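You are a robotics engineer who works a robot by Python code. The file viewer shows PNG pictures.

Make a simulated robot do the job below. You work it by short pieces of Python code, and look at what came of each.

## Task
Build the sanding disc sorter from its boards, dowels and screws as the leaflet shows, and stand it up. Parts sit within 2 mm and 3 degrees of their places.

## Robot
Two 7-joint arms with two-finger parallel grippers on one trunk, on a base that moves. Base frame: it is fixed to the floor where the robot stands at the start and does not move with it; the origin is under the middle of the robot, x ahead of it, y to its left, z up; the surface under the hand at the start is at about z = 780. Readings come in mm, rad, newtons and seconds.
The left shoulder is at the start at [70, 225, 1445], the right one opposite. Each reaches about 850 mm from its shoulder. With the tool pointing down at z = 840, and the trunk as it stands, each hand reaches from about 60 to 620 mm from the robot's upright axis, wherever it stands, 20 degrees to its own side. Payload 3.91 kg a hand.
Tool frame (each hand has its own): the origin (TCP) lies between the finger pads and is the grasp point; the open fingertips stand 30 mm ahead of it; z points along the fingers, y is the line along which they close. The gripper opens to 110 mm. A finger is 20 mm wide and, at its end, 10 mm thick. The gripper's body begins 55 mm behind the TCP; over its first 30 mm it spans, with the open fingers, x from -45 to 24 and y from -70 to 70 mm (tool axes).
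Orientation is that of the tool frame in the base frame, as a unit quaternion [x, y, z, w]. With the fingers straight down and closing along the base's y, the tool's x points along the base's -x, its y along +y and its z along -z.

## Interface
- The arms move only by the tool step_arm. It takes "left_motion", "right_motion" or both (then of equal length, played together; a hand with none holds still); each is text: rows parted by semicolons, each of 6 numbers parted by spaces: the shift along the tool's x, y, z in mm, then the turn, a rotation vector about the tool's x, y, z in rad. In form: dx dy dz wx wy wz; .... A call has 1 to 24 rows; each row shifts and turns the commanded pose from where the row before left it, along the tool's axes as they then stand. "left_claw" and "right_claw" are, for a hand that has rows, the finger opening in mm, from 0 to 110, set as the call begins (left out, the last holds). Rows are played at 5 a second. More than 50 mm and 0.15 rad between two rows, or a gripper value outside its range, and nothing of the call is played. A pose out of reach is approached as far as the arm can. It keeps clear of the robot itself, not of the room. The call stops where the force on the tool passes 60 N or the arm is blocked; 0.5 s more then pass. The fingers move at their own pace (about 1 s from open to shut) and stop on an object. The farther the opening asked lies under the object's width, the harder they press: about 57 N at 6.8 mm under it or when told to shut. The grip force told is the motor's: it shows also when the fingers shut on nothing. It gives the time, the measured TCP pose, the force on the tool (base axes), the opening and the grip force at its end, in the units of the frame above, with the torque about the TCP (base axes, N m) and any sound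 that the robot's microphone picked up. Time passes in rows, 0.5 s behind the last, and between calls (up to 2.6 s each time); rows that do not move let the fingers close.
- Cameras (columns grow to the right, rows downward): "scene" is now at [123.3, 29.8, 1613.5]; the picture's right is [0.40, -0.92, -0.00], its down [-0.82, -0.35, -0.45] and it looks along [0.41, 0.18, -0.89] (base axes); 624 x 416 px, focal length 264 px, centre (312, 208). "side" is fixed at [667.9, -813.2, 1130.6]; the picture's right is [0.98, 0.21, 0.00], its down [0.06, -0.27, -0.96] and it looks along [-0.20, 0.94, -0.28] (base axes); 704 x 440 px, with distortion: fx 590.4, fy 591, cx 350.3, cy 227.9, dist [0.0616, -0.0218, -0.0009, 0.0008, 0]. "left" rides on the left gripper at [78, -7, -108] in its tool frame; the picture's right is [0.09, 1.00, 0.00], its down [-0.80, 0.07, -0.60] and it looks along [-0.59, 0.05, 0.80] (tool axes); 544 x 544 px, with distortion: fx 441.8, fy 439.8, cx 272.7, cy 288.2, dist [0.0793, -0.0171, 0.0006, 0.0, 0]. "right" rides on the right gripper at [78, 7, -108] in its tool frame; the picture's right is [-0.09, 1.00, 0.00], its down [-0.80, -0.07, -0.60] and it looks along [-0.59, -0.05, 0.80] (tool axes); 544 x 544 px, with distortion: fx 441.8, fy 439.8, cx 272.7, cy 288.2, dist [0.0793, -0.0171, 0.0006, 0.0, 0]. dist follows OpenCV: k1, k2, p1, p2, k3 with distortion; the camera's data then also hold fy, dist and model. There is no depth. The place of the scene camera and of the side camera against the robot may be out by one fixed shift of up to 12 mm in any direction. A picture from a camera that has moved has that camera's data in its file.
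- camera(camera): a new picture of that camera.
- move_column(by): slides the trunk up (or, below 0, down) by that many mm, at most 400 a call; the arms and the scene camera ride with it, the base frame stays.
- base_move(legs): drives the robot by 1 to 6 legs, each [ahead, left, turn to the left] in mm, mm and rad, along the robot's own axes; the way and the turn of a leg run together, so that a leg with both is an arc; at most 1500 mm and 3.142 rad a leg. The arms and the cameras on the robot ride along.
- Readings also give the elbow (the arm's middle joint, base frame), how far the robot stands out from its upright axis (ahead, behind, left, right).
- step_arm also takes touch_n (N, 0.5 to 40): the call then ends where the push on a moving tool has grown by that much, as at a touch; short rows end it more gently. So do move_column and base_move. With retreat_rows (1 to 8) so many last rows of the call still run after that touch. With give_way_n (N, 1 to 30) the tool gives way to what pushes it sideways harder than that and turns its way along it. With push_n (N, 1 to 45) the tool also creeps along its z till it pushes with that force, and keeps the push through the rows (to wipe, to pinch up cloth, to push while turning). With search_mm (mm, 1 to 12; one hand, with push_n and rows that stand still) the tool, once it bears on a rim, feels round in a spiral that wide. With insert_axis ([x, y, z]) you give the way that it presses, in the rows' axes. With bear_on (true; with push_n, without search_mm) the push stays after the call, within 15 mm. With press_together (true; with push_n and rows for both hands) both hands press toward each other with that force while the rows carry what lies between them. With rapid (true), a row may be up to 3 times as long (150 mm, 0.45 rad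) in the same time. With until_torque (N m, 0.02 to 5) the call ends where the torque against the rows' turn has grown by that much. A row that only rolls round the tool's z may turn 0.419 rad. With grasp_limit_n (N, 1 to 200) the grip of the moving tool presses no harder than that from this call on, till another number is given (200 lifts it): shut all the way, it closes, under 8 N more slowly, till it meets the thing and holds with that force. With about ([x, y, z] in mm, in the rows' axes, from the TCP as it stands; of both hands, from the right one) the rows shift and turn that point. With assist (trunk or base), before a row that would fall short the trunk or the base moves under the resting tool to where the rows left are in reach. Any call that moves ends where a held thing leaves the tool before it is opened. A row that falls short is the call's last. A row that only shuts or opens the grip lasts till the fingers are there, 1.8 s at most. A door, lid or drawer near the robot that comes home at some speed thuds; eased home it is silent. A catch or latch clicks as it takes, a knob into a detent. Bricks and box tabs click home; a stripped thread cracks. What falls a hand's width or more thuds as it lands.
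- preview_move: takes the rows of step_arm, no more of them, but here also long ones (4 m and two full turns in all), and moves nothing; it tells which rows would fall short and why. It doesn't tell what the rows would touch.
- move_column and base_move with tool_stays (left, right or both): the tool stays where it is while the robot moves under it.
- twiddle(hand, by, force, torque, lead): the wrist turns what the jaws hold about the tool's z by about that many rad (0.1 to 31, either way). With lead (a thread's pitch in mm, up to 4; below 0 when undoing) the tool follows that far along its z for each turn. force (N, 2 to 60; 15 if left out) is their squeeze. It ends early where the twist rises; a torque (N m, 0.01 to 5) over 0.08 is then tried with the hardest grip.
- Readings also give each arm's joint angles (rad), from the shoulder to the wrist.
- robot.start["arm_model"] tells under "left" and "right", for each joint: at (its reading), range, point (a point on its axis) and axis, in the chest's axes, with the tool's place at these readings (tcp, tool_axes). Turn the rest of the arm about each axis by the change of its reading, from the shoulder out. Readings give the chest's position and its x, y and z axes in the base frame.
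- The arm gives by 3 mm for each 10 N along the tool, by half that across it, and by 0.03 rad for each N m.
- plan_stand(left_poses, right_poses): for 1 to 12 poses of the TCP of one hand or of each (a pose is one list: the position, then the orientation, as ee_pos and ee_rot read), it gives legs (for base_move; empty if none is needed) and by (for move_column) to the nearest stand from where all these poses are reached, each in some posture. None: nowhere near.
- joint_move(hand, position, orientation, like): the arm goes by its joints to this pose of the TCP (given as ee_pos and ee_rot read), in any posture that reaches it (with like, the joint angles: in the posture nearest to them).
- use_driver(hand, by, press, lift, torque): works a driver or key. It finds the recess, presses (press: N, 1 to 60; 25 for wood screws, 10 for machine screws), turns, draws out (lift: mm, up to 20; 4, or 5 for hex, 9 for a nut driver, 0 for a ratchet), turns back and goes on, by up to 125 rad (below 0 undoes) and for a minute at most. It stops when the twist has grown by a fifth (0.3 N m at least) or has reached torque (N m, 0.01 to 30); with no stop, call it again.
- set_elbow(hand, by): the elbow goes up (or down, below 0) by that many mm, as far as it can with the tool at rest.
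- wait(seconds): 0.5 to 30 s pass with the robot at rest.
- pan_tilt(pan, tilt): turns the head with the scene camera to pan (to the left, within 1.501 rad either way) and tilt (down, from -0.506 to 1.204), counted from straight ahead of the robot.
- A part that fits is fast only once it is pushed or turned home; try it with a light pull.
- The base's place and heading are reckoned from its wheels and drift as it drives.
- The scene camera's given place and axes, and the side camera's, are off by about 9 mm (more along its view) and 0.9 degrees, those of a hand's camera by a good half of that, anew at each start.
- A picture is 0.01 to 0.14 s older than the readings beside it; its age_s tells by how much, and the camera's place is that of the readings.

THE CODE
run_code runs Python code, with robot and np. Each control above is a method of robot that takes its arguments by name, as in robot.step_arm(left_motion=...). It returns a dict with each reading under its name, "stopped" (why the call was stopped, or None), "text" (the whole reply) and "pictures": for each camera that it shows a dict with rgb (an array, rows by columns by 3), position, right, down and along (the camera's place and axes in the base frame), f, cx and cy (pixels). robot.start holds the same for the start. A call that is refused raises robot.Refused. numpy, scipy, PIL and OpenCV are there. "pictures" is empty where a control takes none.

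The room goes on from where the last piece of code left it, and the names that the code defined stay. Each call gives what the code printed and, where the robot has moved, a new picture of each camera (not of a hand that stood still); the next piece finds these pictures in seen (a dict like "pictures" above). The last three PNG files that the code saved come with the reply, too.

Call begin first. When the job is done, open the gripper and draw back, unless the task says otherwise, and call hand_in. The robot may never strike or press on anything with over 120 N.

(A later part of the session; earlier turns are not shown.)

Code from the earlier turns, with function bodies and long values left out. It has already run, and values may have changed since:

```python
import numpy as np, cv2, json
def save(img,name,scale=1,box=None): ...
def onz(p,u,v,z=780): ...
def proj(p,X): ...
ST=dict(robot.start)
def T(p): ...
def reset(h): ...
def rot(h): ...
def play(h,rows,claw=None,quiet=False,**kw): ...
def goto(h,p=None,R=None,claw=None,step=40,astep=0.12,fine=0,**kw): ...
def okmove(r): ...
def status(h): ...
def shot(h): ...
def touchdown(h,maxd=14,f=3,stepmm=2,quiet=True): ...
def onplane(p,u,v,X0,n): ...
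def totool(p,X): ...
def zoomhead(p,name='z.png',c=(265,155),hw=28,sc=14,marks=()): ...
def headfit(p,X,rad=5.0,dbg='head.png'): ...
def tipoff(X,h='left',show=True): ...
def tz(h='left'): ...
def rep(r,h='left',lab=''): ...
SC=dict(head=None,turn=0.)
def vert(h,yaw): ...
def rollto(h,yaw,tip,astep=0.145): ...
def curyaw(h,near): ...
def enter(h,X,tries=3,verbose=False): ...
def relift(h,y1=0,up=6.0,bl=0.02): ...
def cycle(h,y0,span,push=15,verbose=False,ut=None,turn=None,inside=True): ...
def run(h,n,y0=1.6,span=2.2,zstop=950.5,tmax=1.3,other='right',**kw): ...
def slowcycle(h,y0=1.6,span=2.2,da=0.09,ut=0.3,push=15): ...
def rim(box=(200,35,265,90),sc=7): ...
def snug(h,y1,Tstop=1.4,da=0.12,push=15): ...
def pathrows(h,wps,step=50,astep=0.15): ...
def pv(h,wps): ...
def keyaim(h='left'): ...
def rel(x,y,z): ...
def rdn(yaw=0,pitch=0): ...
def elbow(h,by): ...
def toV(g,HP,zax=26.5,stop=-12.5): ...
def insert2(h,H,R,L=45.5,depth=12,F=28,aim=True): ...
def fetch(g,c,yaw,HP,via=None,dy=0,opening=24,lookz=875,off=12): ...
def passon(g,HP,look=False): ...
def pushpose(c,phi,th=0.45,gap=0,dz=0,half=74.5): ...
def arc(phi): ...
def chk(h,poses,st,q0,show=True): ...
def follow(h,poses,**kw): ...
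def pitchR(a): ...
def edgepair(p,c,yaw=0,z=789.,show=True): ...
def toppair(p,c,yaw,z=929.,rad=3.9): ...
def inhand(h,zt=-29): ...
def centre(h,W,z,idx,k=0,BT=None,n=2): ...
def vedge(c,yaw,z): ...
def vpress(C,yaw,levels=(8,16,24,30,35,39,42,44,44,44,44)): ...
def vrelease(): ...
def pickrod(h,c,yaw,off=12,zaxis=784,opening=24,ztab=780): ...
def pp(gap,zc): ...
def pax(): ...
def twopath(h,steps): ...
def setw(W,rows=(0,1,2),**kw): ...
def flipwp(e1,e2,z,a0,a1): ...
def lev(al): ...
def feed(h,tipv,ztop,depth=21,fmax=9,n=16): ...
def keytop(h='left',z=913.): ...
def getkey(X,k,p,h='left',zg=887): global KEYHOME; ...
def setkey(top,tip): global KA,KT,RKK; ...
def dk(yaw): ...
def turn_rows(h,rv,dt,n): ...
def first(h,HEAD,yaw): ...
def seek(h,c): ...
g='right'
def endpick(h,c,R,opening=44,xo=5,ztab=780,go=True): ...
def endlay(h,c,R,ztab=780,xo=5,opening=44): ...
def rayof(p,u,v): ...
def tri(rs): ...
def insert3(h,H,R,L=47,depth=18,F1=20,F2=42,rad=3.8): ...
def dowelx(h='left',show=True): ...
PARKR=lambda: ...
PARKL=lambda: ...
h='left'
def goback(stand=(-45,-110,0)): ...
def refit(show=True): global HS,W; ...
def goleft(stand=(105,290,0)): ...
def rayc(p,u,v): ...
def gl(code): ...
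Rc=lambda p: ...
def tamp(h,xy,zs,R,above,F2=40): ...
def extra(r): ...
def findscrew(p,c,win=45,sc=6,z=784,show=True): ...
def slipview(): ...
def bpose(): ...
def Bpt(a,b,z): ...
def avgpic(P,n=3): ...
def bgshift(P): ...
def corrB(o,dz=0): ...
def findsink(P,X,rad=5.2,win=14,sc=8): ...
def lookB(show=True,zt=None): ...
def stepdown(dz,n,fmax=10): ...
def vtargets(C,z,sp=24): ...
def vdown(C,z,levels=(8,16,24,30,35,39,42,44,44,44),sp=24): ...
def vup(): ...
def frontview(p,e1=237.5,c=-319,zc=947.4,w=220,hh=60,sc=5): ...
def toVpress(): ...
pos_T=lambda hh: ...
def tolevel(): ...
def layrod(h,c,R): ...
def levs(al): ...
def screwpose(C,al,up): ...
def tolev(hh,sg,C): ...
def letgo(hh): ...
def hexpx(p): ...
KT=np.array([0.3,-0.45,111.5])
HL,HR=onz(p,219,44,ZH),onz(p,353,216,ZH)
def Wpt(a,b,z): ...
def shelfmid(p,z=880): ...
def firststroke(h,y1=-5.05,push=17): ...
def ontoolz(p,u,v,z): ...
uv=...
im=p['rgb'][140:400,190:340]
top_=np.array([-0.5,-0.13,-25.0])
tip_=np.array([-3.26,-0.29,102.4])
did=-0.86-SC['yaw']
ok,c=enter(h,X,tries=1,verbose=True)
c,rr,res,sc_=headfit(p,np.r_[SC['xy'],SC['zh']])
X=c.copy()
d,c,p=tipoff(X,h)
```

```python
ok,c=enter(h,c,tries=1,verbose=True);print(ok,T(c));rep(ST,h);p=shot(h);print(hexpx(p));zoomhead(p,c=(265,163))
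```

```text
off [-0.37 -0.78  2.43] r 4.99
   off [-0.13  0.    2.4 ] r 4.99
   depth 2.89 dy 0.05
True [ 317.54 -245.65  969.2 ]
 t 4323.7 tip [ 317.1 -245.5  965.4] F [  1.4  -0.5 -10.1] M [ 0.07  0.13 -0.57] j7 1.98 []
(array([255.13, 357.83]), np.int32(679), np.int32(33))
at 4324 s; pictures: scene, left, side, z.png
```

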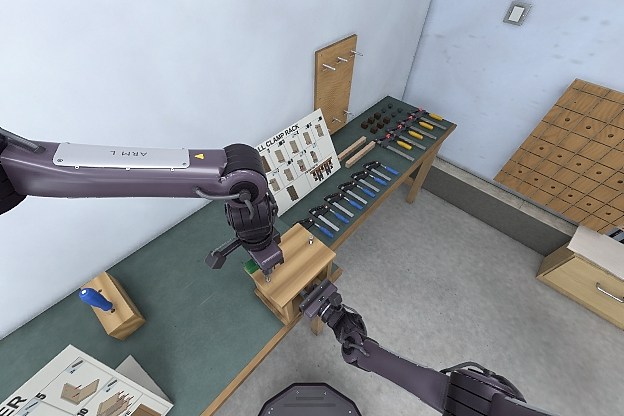

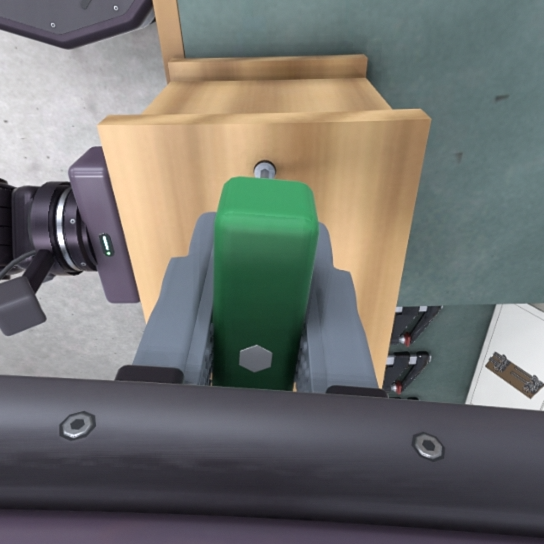

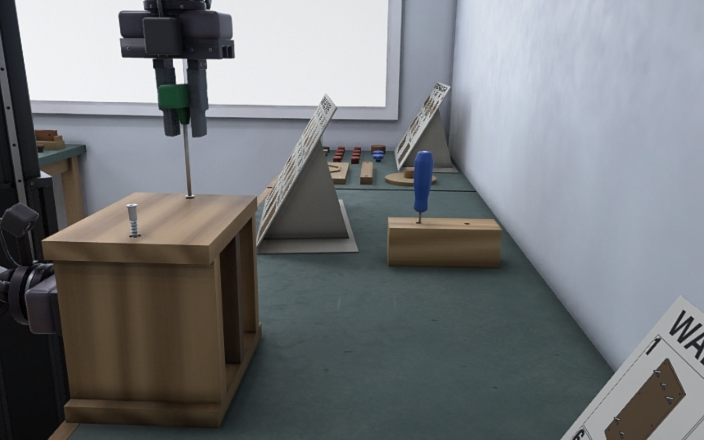

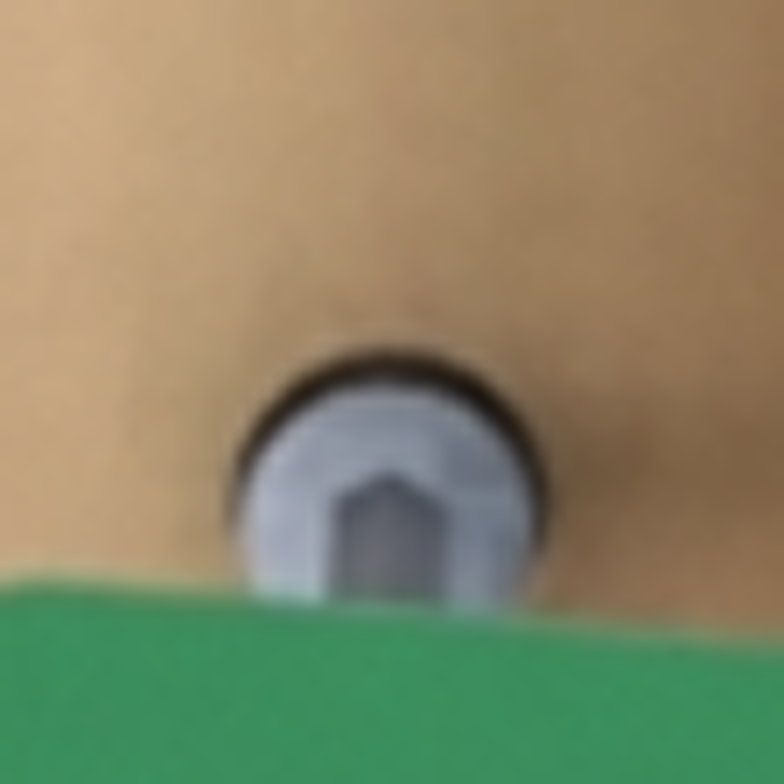

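```python
SC['xy']=c[:2];SC['zh']=968.9
SC['yaw']=curyaw(h,-1.72);y0=SC['yaw']
r=play(h,turn_rows(h,[0,0,0.2],[0,0,0],2),push_n=15,quiet=True);SC['yaw']=curyaw(h,y0-0.2);SC['turn']+=y0-SC['yaw'];rep(r,h,'pre')
def slowturn(h,y1=-5.05,da=0.1,ut=0.4,push=15):
    ys=SC['yaw'];n=int(np.ceil((ys-y1)/da));rows=turn_rows(h,[0,0,ys-y1],[0,0,0],n)
    r=play(h,rows,push_n=push,until_torque=ut,quiet=True)
    ye=curyaw(h,(ys+y1)/2);did=ys-ye;SC['turn']+=did;SC['yaw']=ye;SC['zh']-=did*3/2/np.pi
    rep(r,h,'   slow turned %.2f (%.1f)'%(did,SC['turn']));return r
slowturn(h);print(SC);p=shot(h);print(hexpx(p));zoomhead(p,c=(265,163));status('right')
```

```text
pre t 4324.4 tip [ 317.3 -245.5  965.3] F [  1.2   0.  -15.4] M [ 0.04  0.09 -0.99] j7 1.80 []
   slow turned 3.17 (58.3) t 4331.6 tip [ 317.4 -245.7  964.1] F [ -0.6   1.  -14.4] M [-0.01 -0.12 -1.03] j7 -1.27 []
{'head': None, 'turn': np.float64(58.28356812817484), 'yaw': np.float64(-5.048679031269202), 'zh': np.float64(967.3858133147862), 'xy': array([ 353.57, -190.16])}
(array([255.31, 358.58]), np.int32(651), np.int32(33))
right T [ 289.51 -323.4   874.55] q [0.215, 0.112, -1.15, 0.674, 0.482, 0.778, -2.539] elb [-123. -285. 1145.] F [-0.9  0.  -0.1] M [-0.03 -0.93 -0.19] gap 17.8 56.8
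at 4332 s; pictures: scene, left, side, z.png
```

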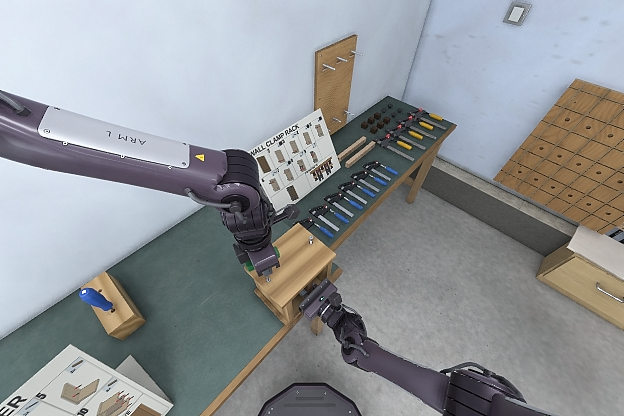

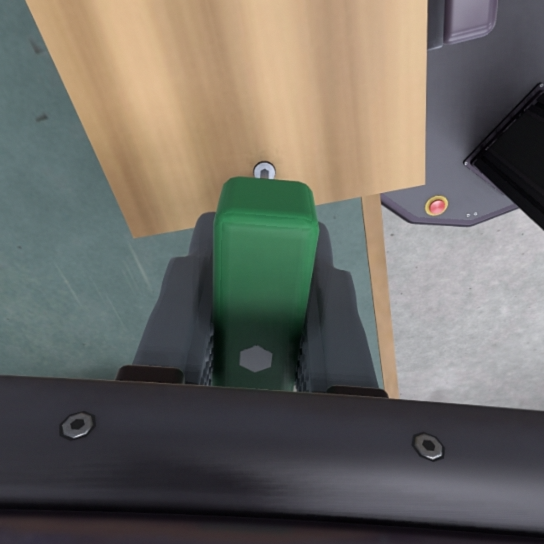

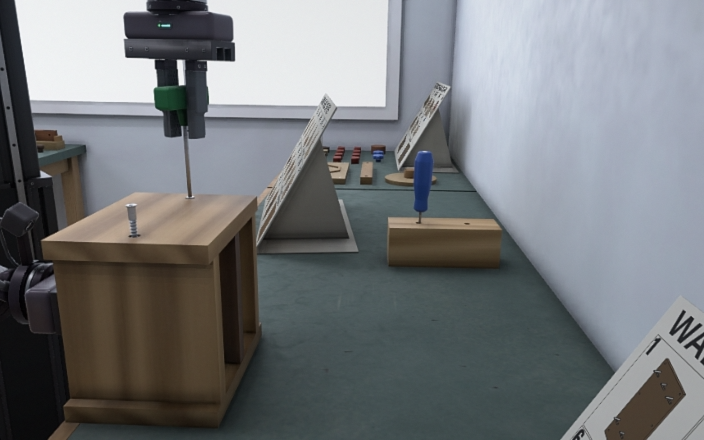

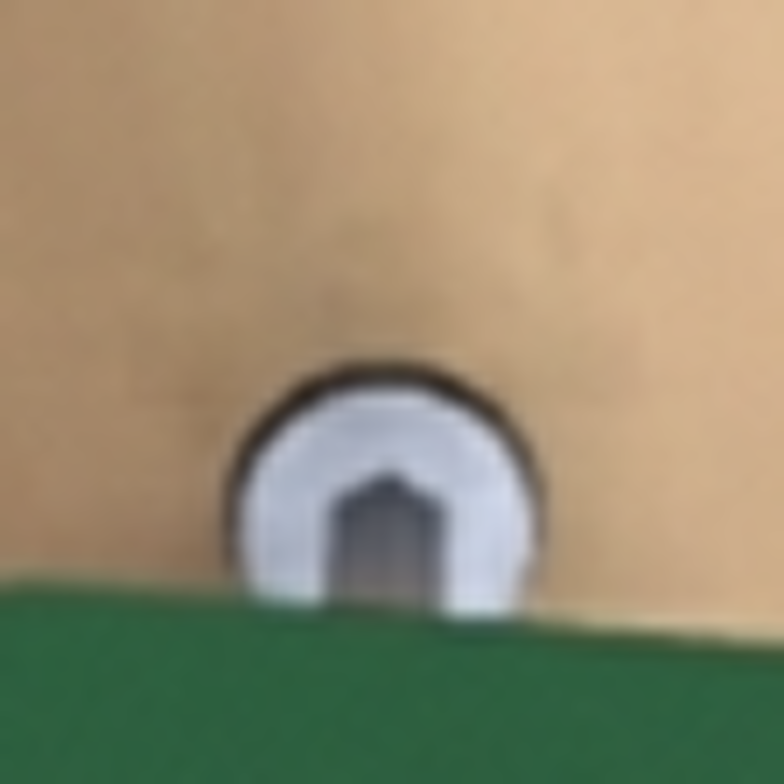

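```python
r=cycle(h,-0.95,4.1,turn=0.05,verbose=True);print(hexpx(shot(h)))
done=snug(h,-5.05,Tstop=1.4,da=0.14);rep(ST,h);print(done,SC)
p=shot(h);print(hexpx(p));zoomhead(p,c=(265,163))
```

```text
lifted: tip-zh 4.4 pic [-8.45 -0.05]
   off [ 2.01 -1.16  4.79] r 4.97
   off [-1.37 -0.25  4.44] r 4.98
   off [-0.1   0.51  4.78] r 4.97
   depth 3.05 dy 0.08
k 4 turned 0.05 (58.3) t 4345.4 tip [ 316.  -245.8  964.2] F [  2.7   1.2 -11.5] M [-0.    0.18 -1.05] j7 2.74 []
(array([255.3 , 357.85]), np.int32(663), np.int32(33))
[(np.float64(-1.05), np.float64(1.06), 21.2), (np.float64(-1.19), np.float64(0.17), 21.2), (np.float64(-1.33), np.float64(1.06), 21.2), (np.float64(-1.47), np.float64(1.08), 21.2), (np.float64(-1.61), np.float64(1.02), 21.2), (np.float64(-1.76), np.float64(1.06), 21.2), (np.float64(-1.9), np.float64(1.06), 21.2), (np.float64(-2.03), np.float64(1.04), 21.2), (np.float64(-2.17), np.float64(1.08), 21.2), (np.float64(-2.32), np.float64(1.05), 21.2), (np.float64(-2.45), np.float64(1.06), 21.2), (np.float64(-2.59), np.float64(1.1), 21.2), (np.float64(-2.73), np.float64(1.09), 21.2), (np.float64(-2.88), np.float64(1.07), 21.2), (np.float64(-3.01), np.float64(0.14), 21.2), (np.float64(-3.15), np.float64(1.07), 21.2), (np.float64(-3.29), np.float64(1.09), 21.2), (np.float64(-3.43), np.float64(1.01), 21.3), (np.float64(-3.56), np.float64(1.34), 21.3), (np.float64(-3.68), np.float64(1.67), 21.3)]
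 t 4361.1 tip [ 318.2 -245.9  962. ] F [ -0.1  -1.1 -13. ] M [ 0.19 -0.09 -1.67] j7 0.06 []
True {'head': None, 'turn': np.float64(61.134078865030986), 'yaw': np.float64(-3.6848651415215583), 'zh': np.float64(967.4446461589531), 'xy': array([ 352.48, -190.72])}
(array([255.41, 359.82]), np.int32(639), np.int32(32))
at 4361 s; pictures: scene, right, left, side, z.png
```

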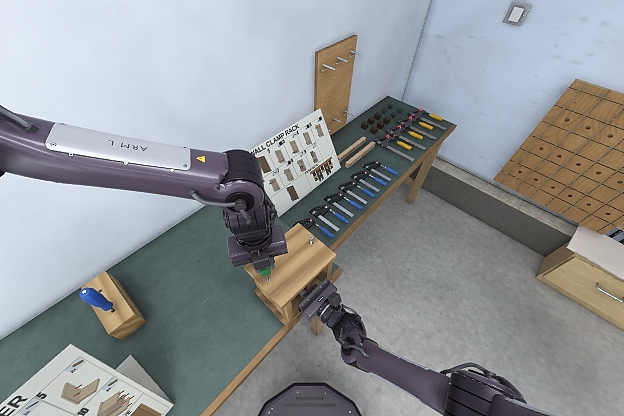

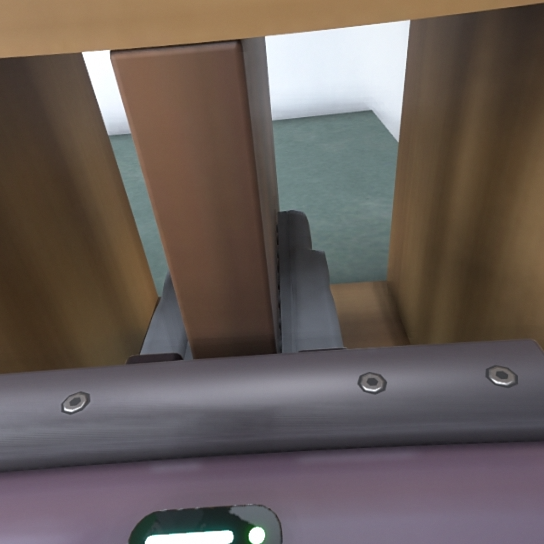

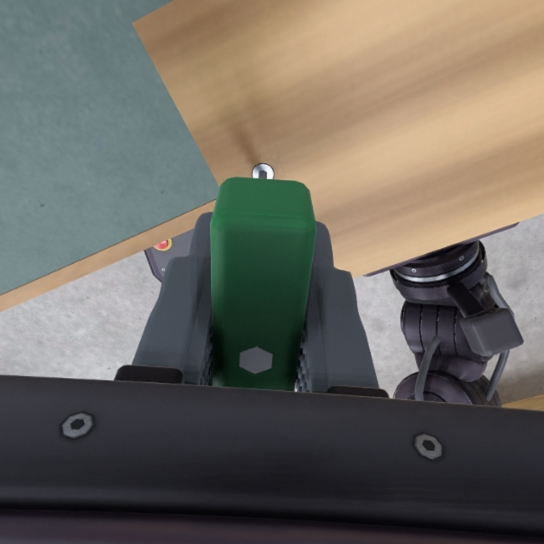

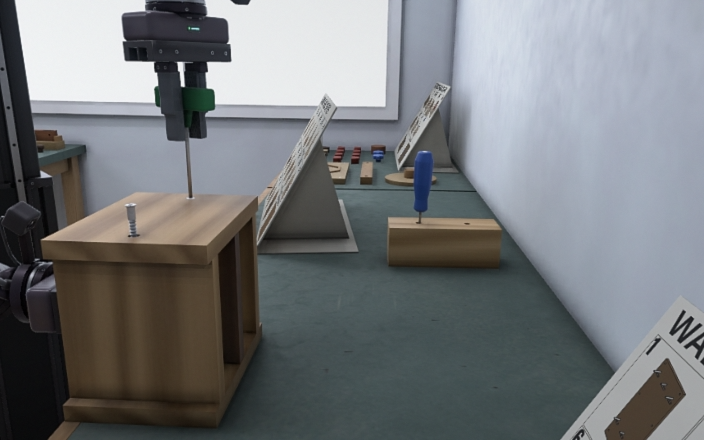

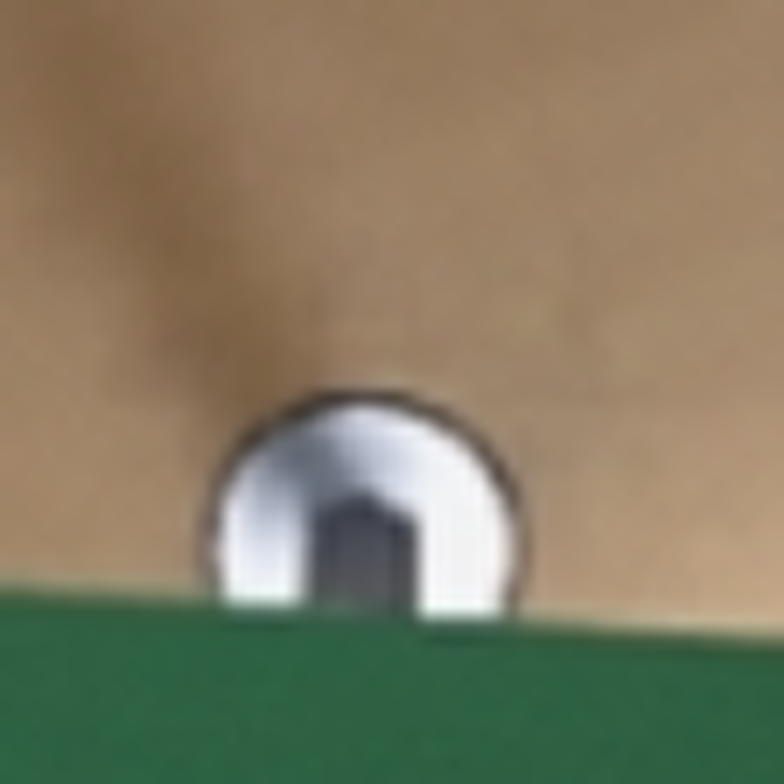

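```python
r=play(h,turn_rows(h,[0,0,-0.11],[0,0,3.5],3),quiet=True);rep(r,h,'unload')
r=relift(h,0,up=8);rep(r,h,'lifted');p=shot(h);print(hexpx(p));zoomhead(p,c=(265,155))
SC['yaw']=curyaw(h,-3.6);print(SC['yaw'])
```

```text
unload t 4362.0 tip [ 318.1 -246.1  962. ] F [ 0.9 -1.2 -5.8] M [0.11 0.05 0.  ] j7 0.10 []
lifted t 4363.4 tip [ 317.3 -246.   971.3] F [ 0.2 -0.5  1.7] M [ 0.01 -0.01 -0.04] j7 0.13 []
(array([255.64, 360.25]), np.int32(619), np.int32(32))
-3.6197445327105755
at 4364 s; pictures: scene, right, left, side, z.png
```

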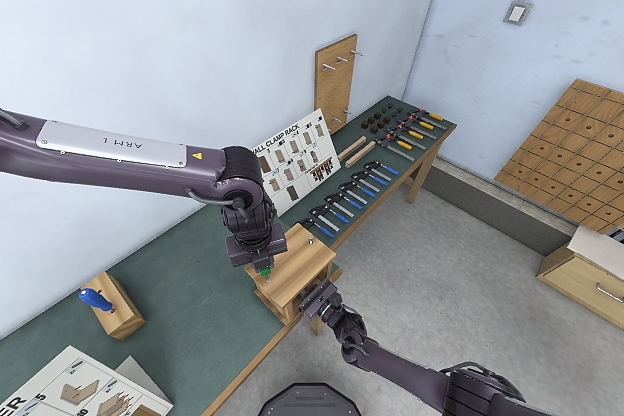

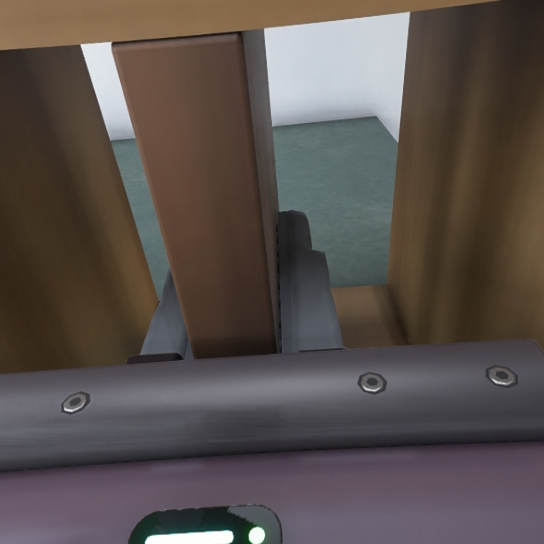

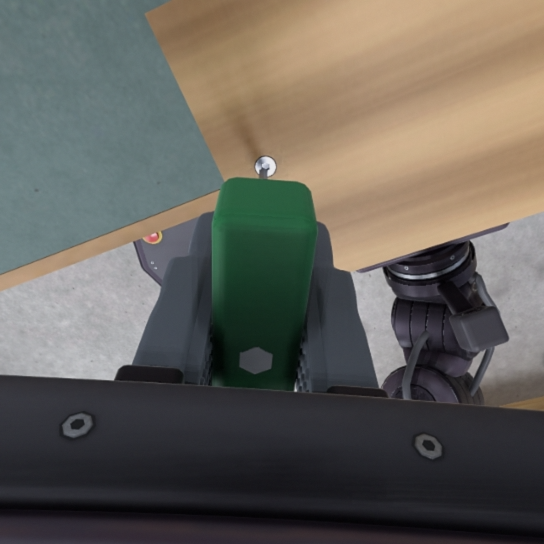

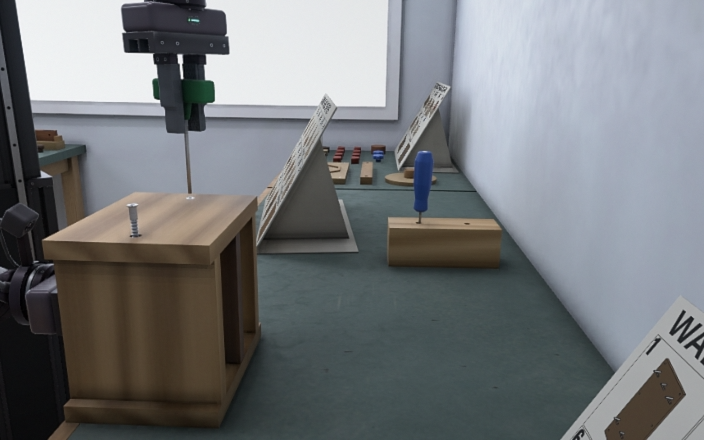

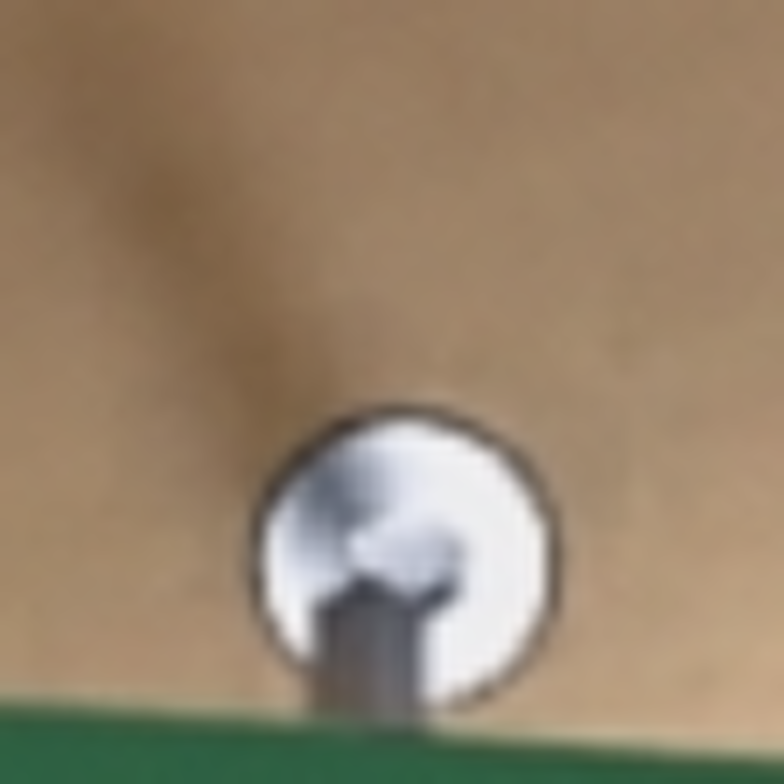

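```python
reset('right');r=play(g,[[0]*6]*4,claw=16.3,quiet=True)
X=Wpt(0,30,975)
r=play(h,rollto(h,-2.4,np.r_[SC['xy'],985]),quiet=True);SC['yaw']=-2.4;print(okmove(r))
r=play(h,rollto(h,-2.4,X),quiet=True);print(okmove(r));rep(r,h)
p=shot(h);print(hexpx(p));zoomhead(p,c=(265,163),marks=[(*proj(p,p['tp']+p['tR']@(KT+[2.3,0,0]))[0],(255,0,0))],name='z0.png')
r=play(h,[[0,0,3,0,0,0]]*2,quiet=True)
r=touchdown(h,8,2.5,0.7);rep(r,h,'touch')
r=play(h,[[0,0,-5,0,0,0]]*2,quiet=True)
```

```text
True
True
 t 4368.4 tip [ 318.3 -294.4  974.5] F [0.1 0.4 1.1] M [-0.02  0.02  0.01] j7 1.26 []
(array([255.34, 359.6 ]), np.int32(658), np.int32(32))
touch t 4371.3 tip [ 319.3 -293.5  964.6] F [-0.3 -0.   1.3] M [0.03 0.   0.01] j7 1.25 ["stopped in row 8 (left hand): the force on the tool changed by as much as was asked; the commanded pose now lies on the row's line, as far along as the tool got"]
at 4372 s; pictures: scene, right, left, side, z0.png
```

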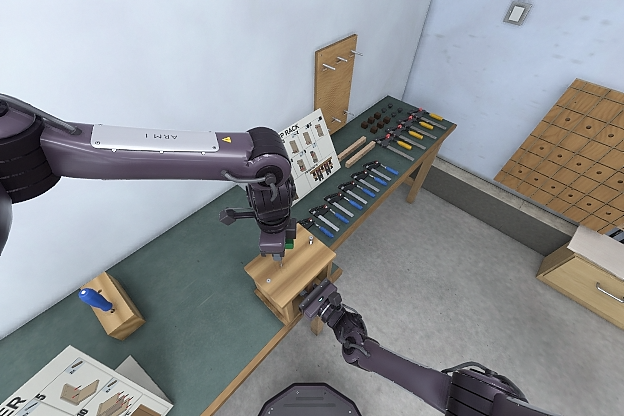

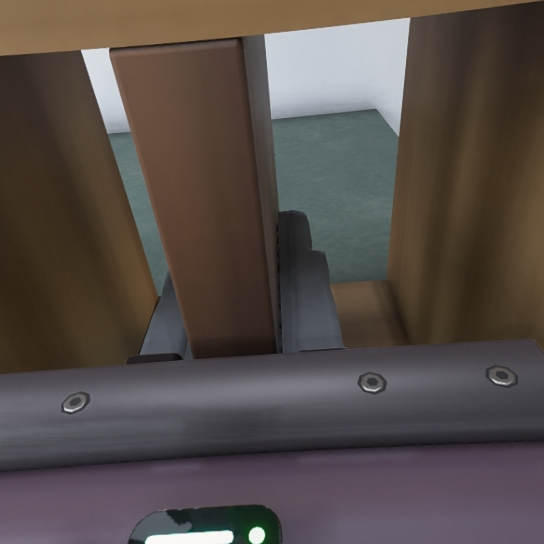

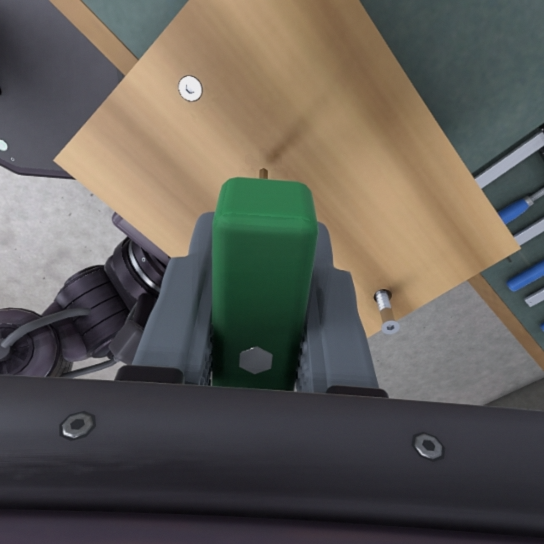

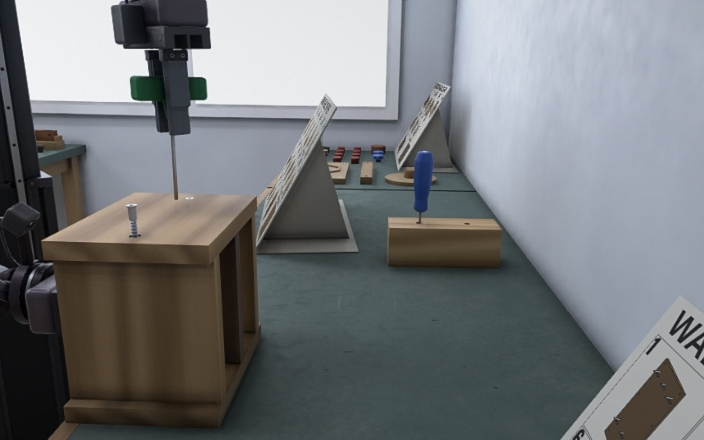

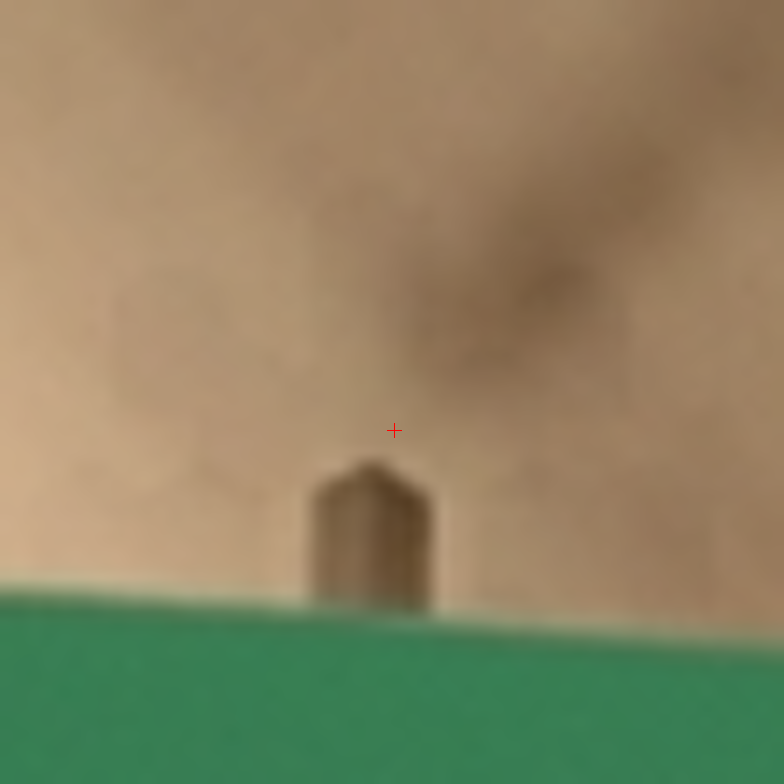

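```python
top_=np.array([-0.4,-0.05,-25.75]);tip_=np.array([-3.8,-0.88,101.65]);setkey(top_,tip_)
p=shot(h);print(proj(p,p['tp']+p['tR']@(KT+[2.3,0,0])),T(HR))
r=play(h,rollto(h,-2.4,np.r_[Wpt(0,30,975)[:2],1030]),quiet=True);print(okmove(r))
r=play(h,rollto(h,-2.4,HR+[0,0,36]),quiet=True);print(okmove(r));rep(r,h);status('left')
SC['yaw']=-2.4
p=shot(h);c,rr,res,sc_=headfit(p,HR);print(T(c),rr,res,sc_)
uv=proj(p,c)[0];zoomhead(p,c=(int(uv[0]),int(uv[1])),marks=[(*uv,(255,0,0))])
```

```text
[[263.29 166.81]] [ 316.65 -398.93  994.4 ]
Traceback (most recent call last):
  File "code351", line 3, in <module>
    r=play(h,rollto(h,-2.4,np.r_[Wpt(0,30,975)[:2],1030]),quiet=True);print(okmove(r))
  File "code18", line 26, in play
    r=upd(robot.step_arm(**a,**kw))
          ~~~~~~~~~~~~~~^^^^^^^^^^
Refused: row 1 steps farther than a row can; nothing moved
at 4372 s; pictures: scene, side
```

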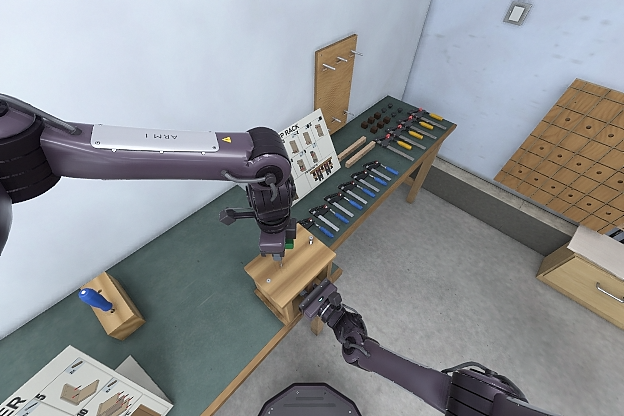

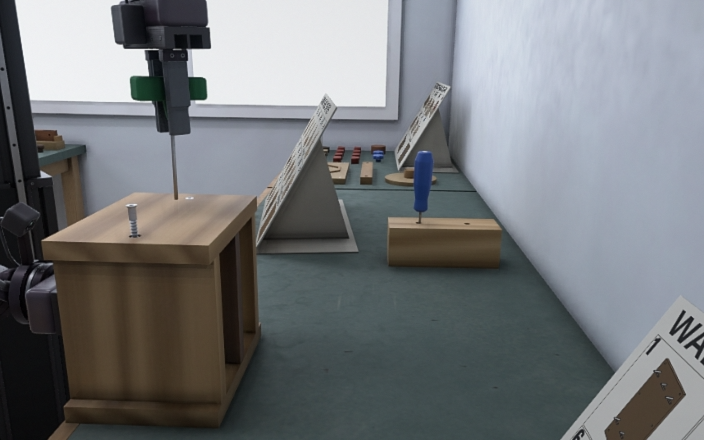

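```python
r=goto(h,np.r_[Wpt(0,30,975)[:2],1032]-dk(-2.4)@KT,dk(-2.4),quiet=True);print(okmove(r))
r=goto(h,HR+[0,0,36]-dk(-2.4)@KT,dk(-2.4),quiet=True);print(okmove(r));rep(r,h);status('left')
SC['yaw']=-2.4
p=shot(h);c,rr,res,sc_=headfit(p,HR);print(T(c),rr,res,sc_)
uv=proj(p,c)[0];zoomhead(p,c=(int(uv[0]),int(uv[1])),marks=[(*uv,(255,0,0))])
```

```text
True
True
 t 4375.4 tip [ 316.8 -399.8 1030.3] F [ 1.  -1.2  0. ] M [-0.03 -0.01  0.01] j7 1.20 []
left T [ 317.59 -398.54 1132.09] q [1.745, 0.066, -1.984, 1.278, -1.253, 0.26, 1.201] elb [ 371. -127. 1481.] F [-0.   1.5  0. ] M [-0.03 -0.01 -0.01] gap 20.9 54.1
[ 314.11 -401.31  994.4 ] 5.047516692389792 0.024320788532142146 49.82159
at 4375 s; pictures: scene, right, left, side, z.png
```

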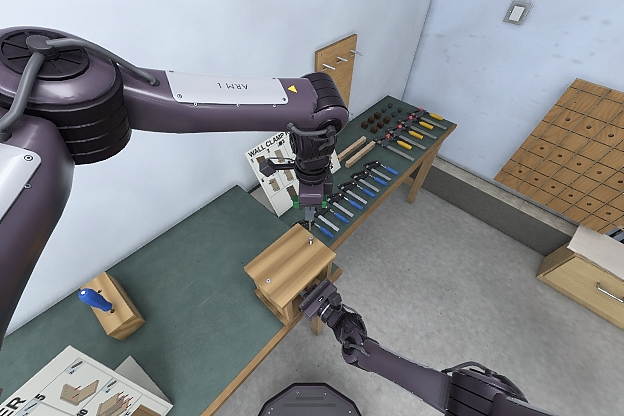

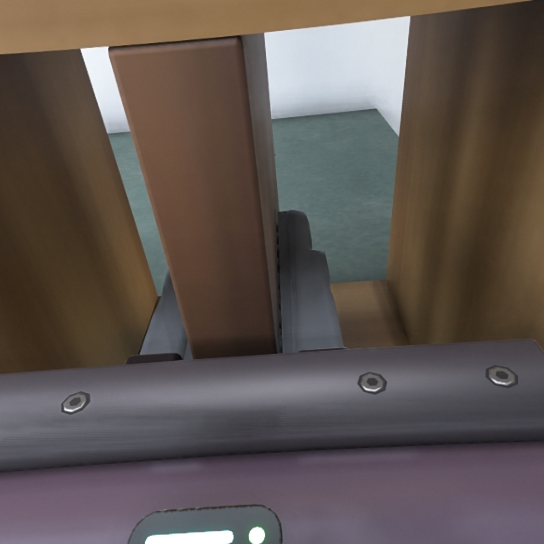

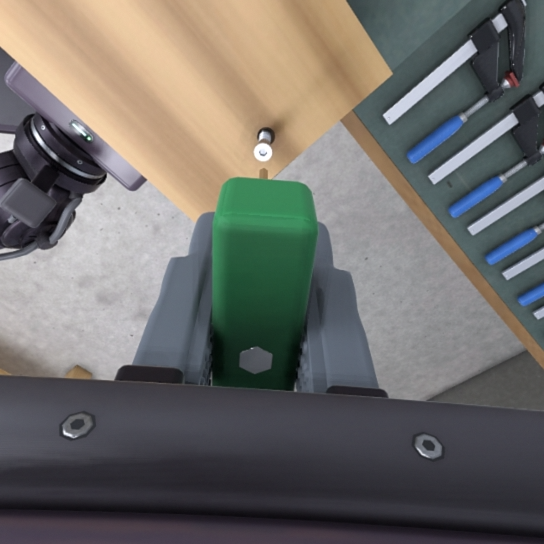

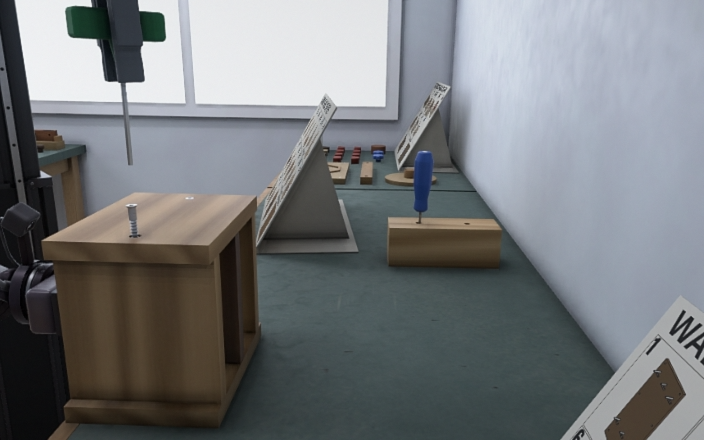

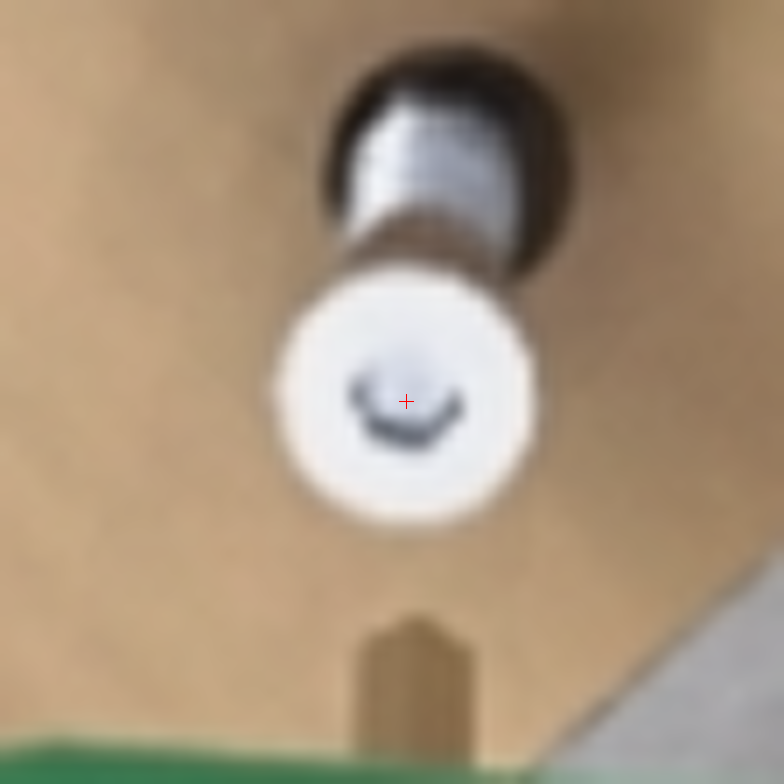

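```python
HEAD=first(h,c,-1.0);print(T(HEAD));status('left')
```

```text
head [ 314.91 -400.86  994.4 ] r 5.01 res 0.09 sc 57 head-tip (tool) [ 0.6  -0.54  7.52]
head [ 313.3  -400.57  994.4 ] r 4.97 res 0.06 sc 54 head-tip (tool) [ 0.24 -0.16  2.59]
touch at 990.6, pic depth 3.03 dy 0.20
[ 314.33 -402.01  990.58]
left T [ 312.35 -399.94 1092.07] q [1.627, 0.047, -1.951, 1.183, -1.257, 0.204, 2.543] elb [ 369. -135. 1447.] F [ 0.4 -0.9  1.8] M [-0.   -0.02  0.  ] gap 20.9 53.5
at 4381 s; pictures: scene, left, side, z.png
```

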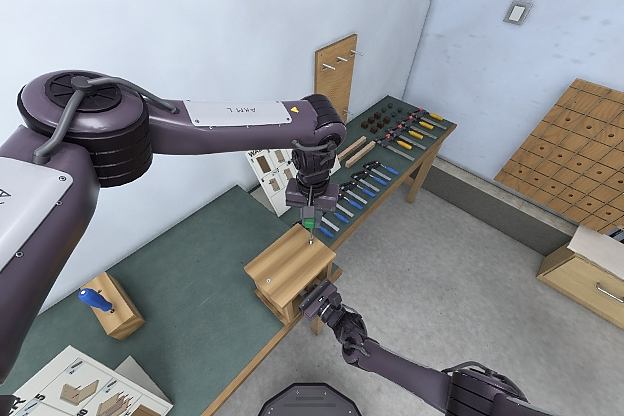

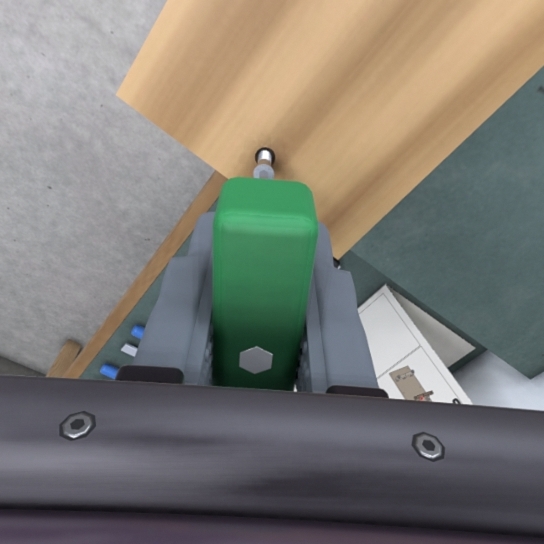

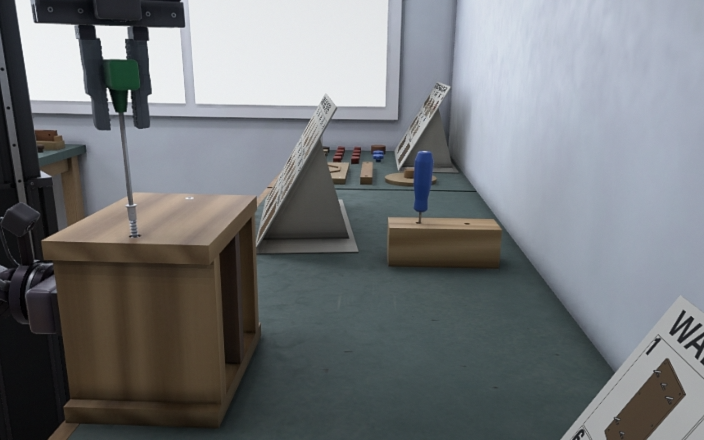

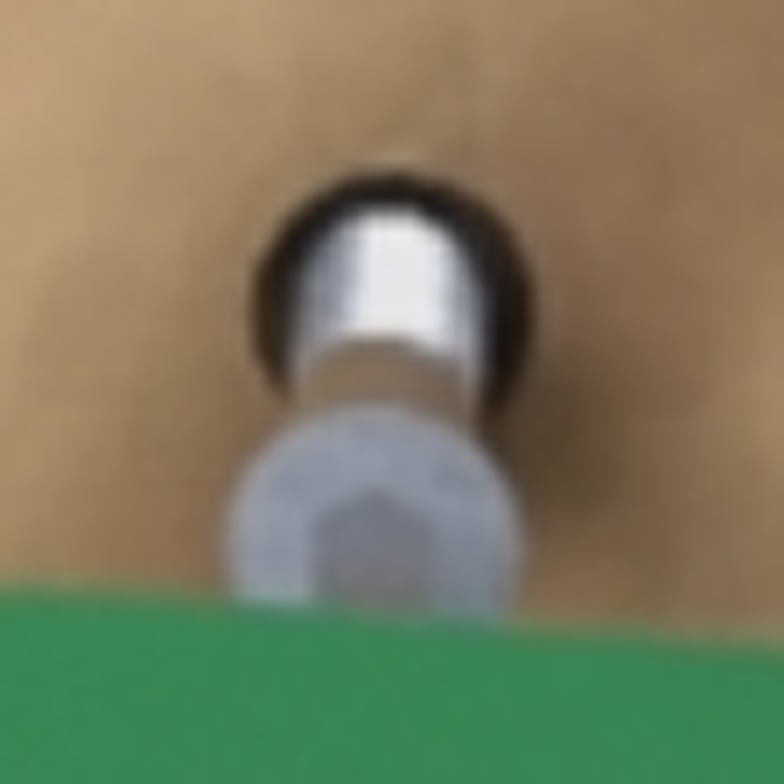

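```python
p=shot(h);S_=onz(p,237+393/14-.5,135+312/14-.5,965.4);tp_=p['tp']+p['tR']@KT
print('sink',T(S_).round(2),'tip',T(tp_).round(2))
d=S_-tp_;d[2]=0;print(d)
if np.linalg.norm(d)>0.5: r=play(h,[np.r_[rot(h).T@d*0.4,0,0,0]]*2,quiet=True);rep(r,h,'upright')
print(seek(h,np.r_[S_[:2],993.8]))
firststroke(h);print(SC);status('right')
```

```text
sink [ 314.85 -401.95  965.4 ] tip [ 313.45 -401.09  990.66]
[ 1.53 -0.61  0.  ]
upright t 4381.6 tip [ 313.1 -400.6  990.6] F [ 0.3  0.1 -1.3] M [0.01 0.02 0.04] j7 2.54 []
depth 3.03 dy 0.22 t 4383.6 tip [ 314.1 -402.   990.6] F [ 1.4  0.3 -8.2] M [-0.06  0.04 -0.  ] j7 2.33 []
True
first t 4389.9 tip [ 315.5 -402.5  989.2] F [ -1.6   1.2 -15.5] M [-0.08 -0.11 -0.23] j7 -1.01 []
(np.float64(3.142900285051496), np.float64(0.25339652947871527))
{'head': None, 'turn': np.float64(3.8307507800896734), 'yaw': np.float64(-5.042924906728227), 'zh': None, 'xy': None}
right T [ 290.83 -323.11  874.25] q [0.22, 0.12, -1.168, 0.682, 0.485, 0.761, -2.529] elb [-124. -287. 1147.] F [ 3.3 -1.2  0.6] M [ 0.02  0.15 -0.44] gap 18.3 12.5
at 4390 s; pictures: scene, right, left, side
```

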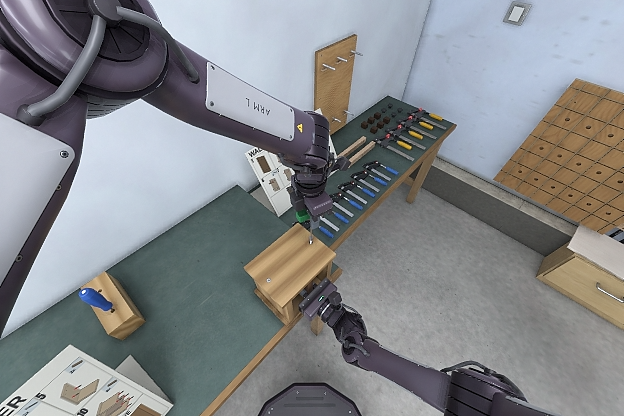

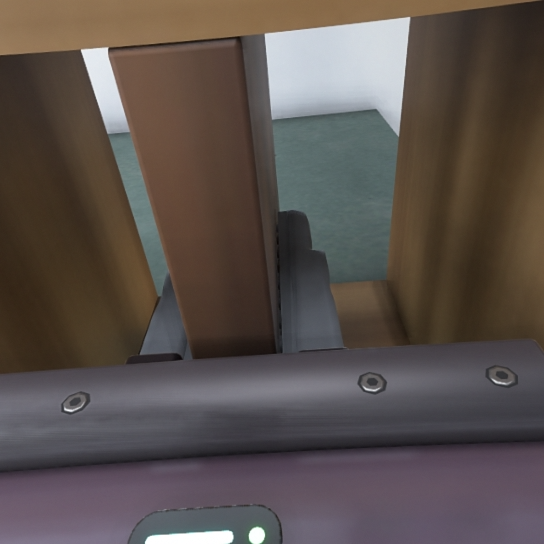

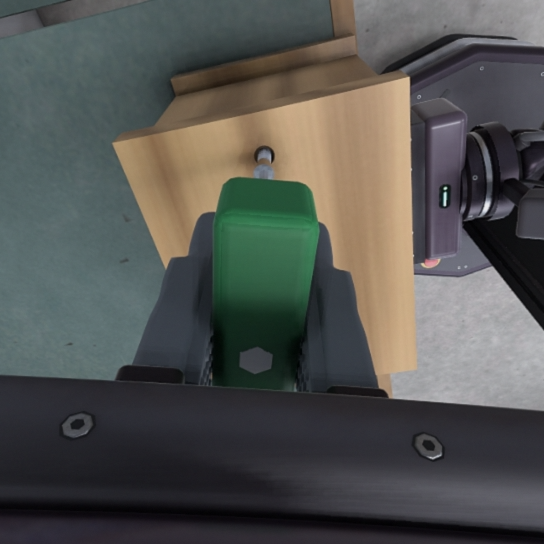

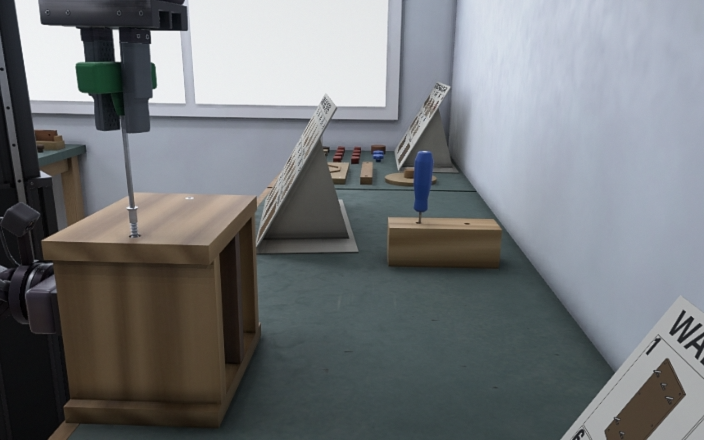

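```python
run(h,3,y0=-0.95,span=4.1,zstop=969.5);p=shot(h);print(hexpx(p),SC);zoomhead(p,c=(265,163))
```

```text
second look: depth 0.71 dy 0.59
   second look: depth 0.60 dy 0.50
   second look: depth 0.66 dy 0.43
Traceback (most recent call last):
  File "code355", line 1, in <module>
    run(h,3,y0=-0.95,span=4.1,zstop=969.5);p=shot(h);print(hexpx(p),SC);zoomhead(p,c=(265,163))
    ~~~^^^^^^^^^^^^^^^^^^^^^^^^^^^^^^^^^^^
  File "code114", line 5, in run
    r=cycle(h,y0,span,**kw);F,M=ftool(r,h)
  File "code113", line 21, in cycle
    ok,c=enter(h,X,verbose=verbose);assert ok
                                           ^^
AssertionError
at 4412 s; pictures: scene, right, left, side, z.png
```

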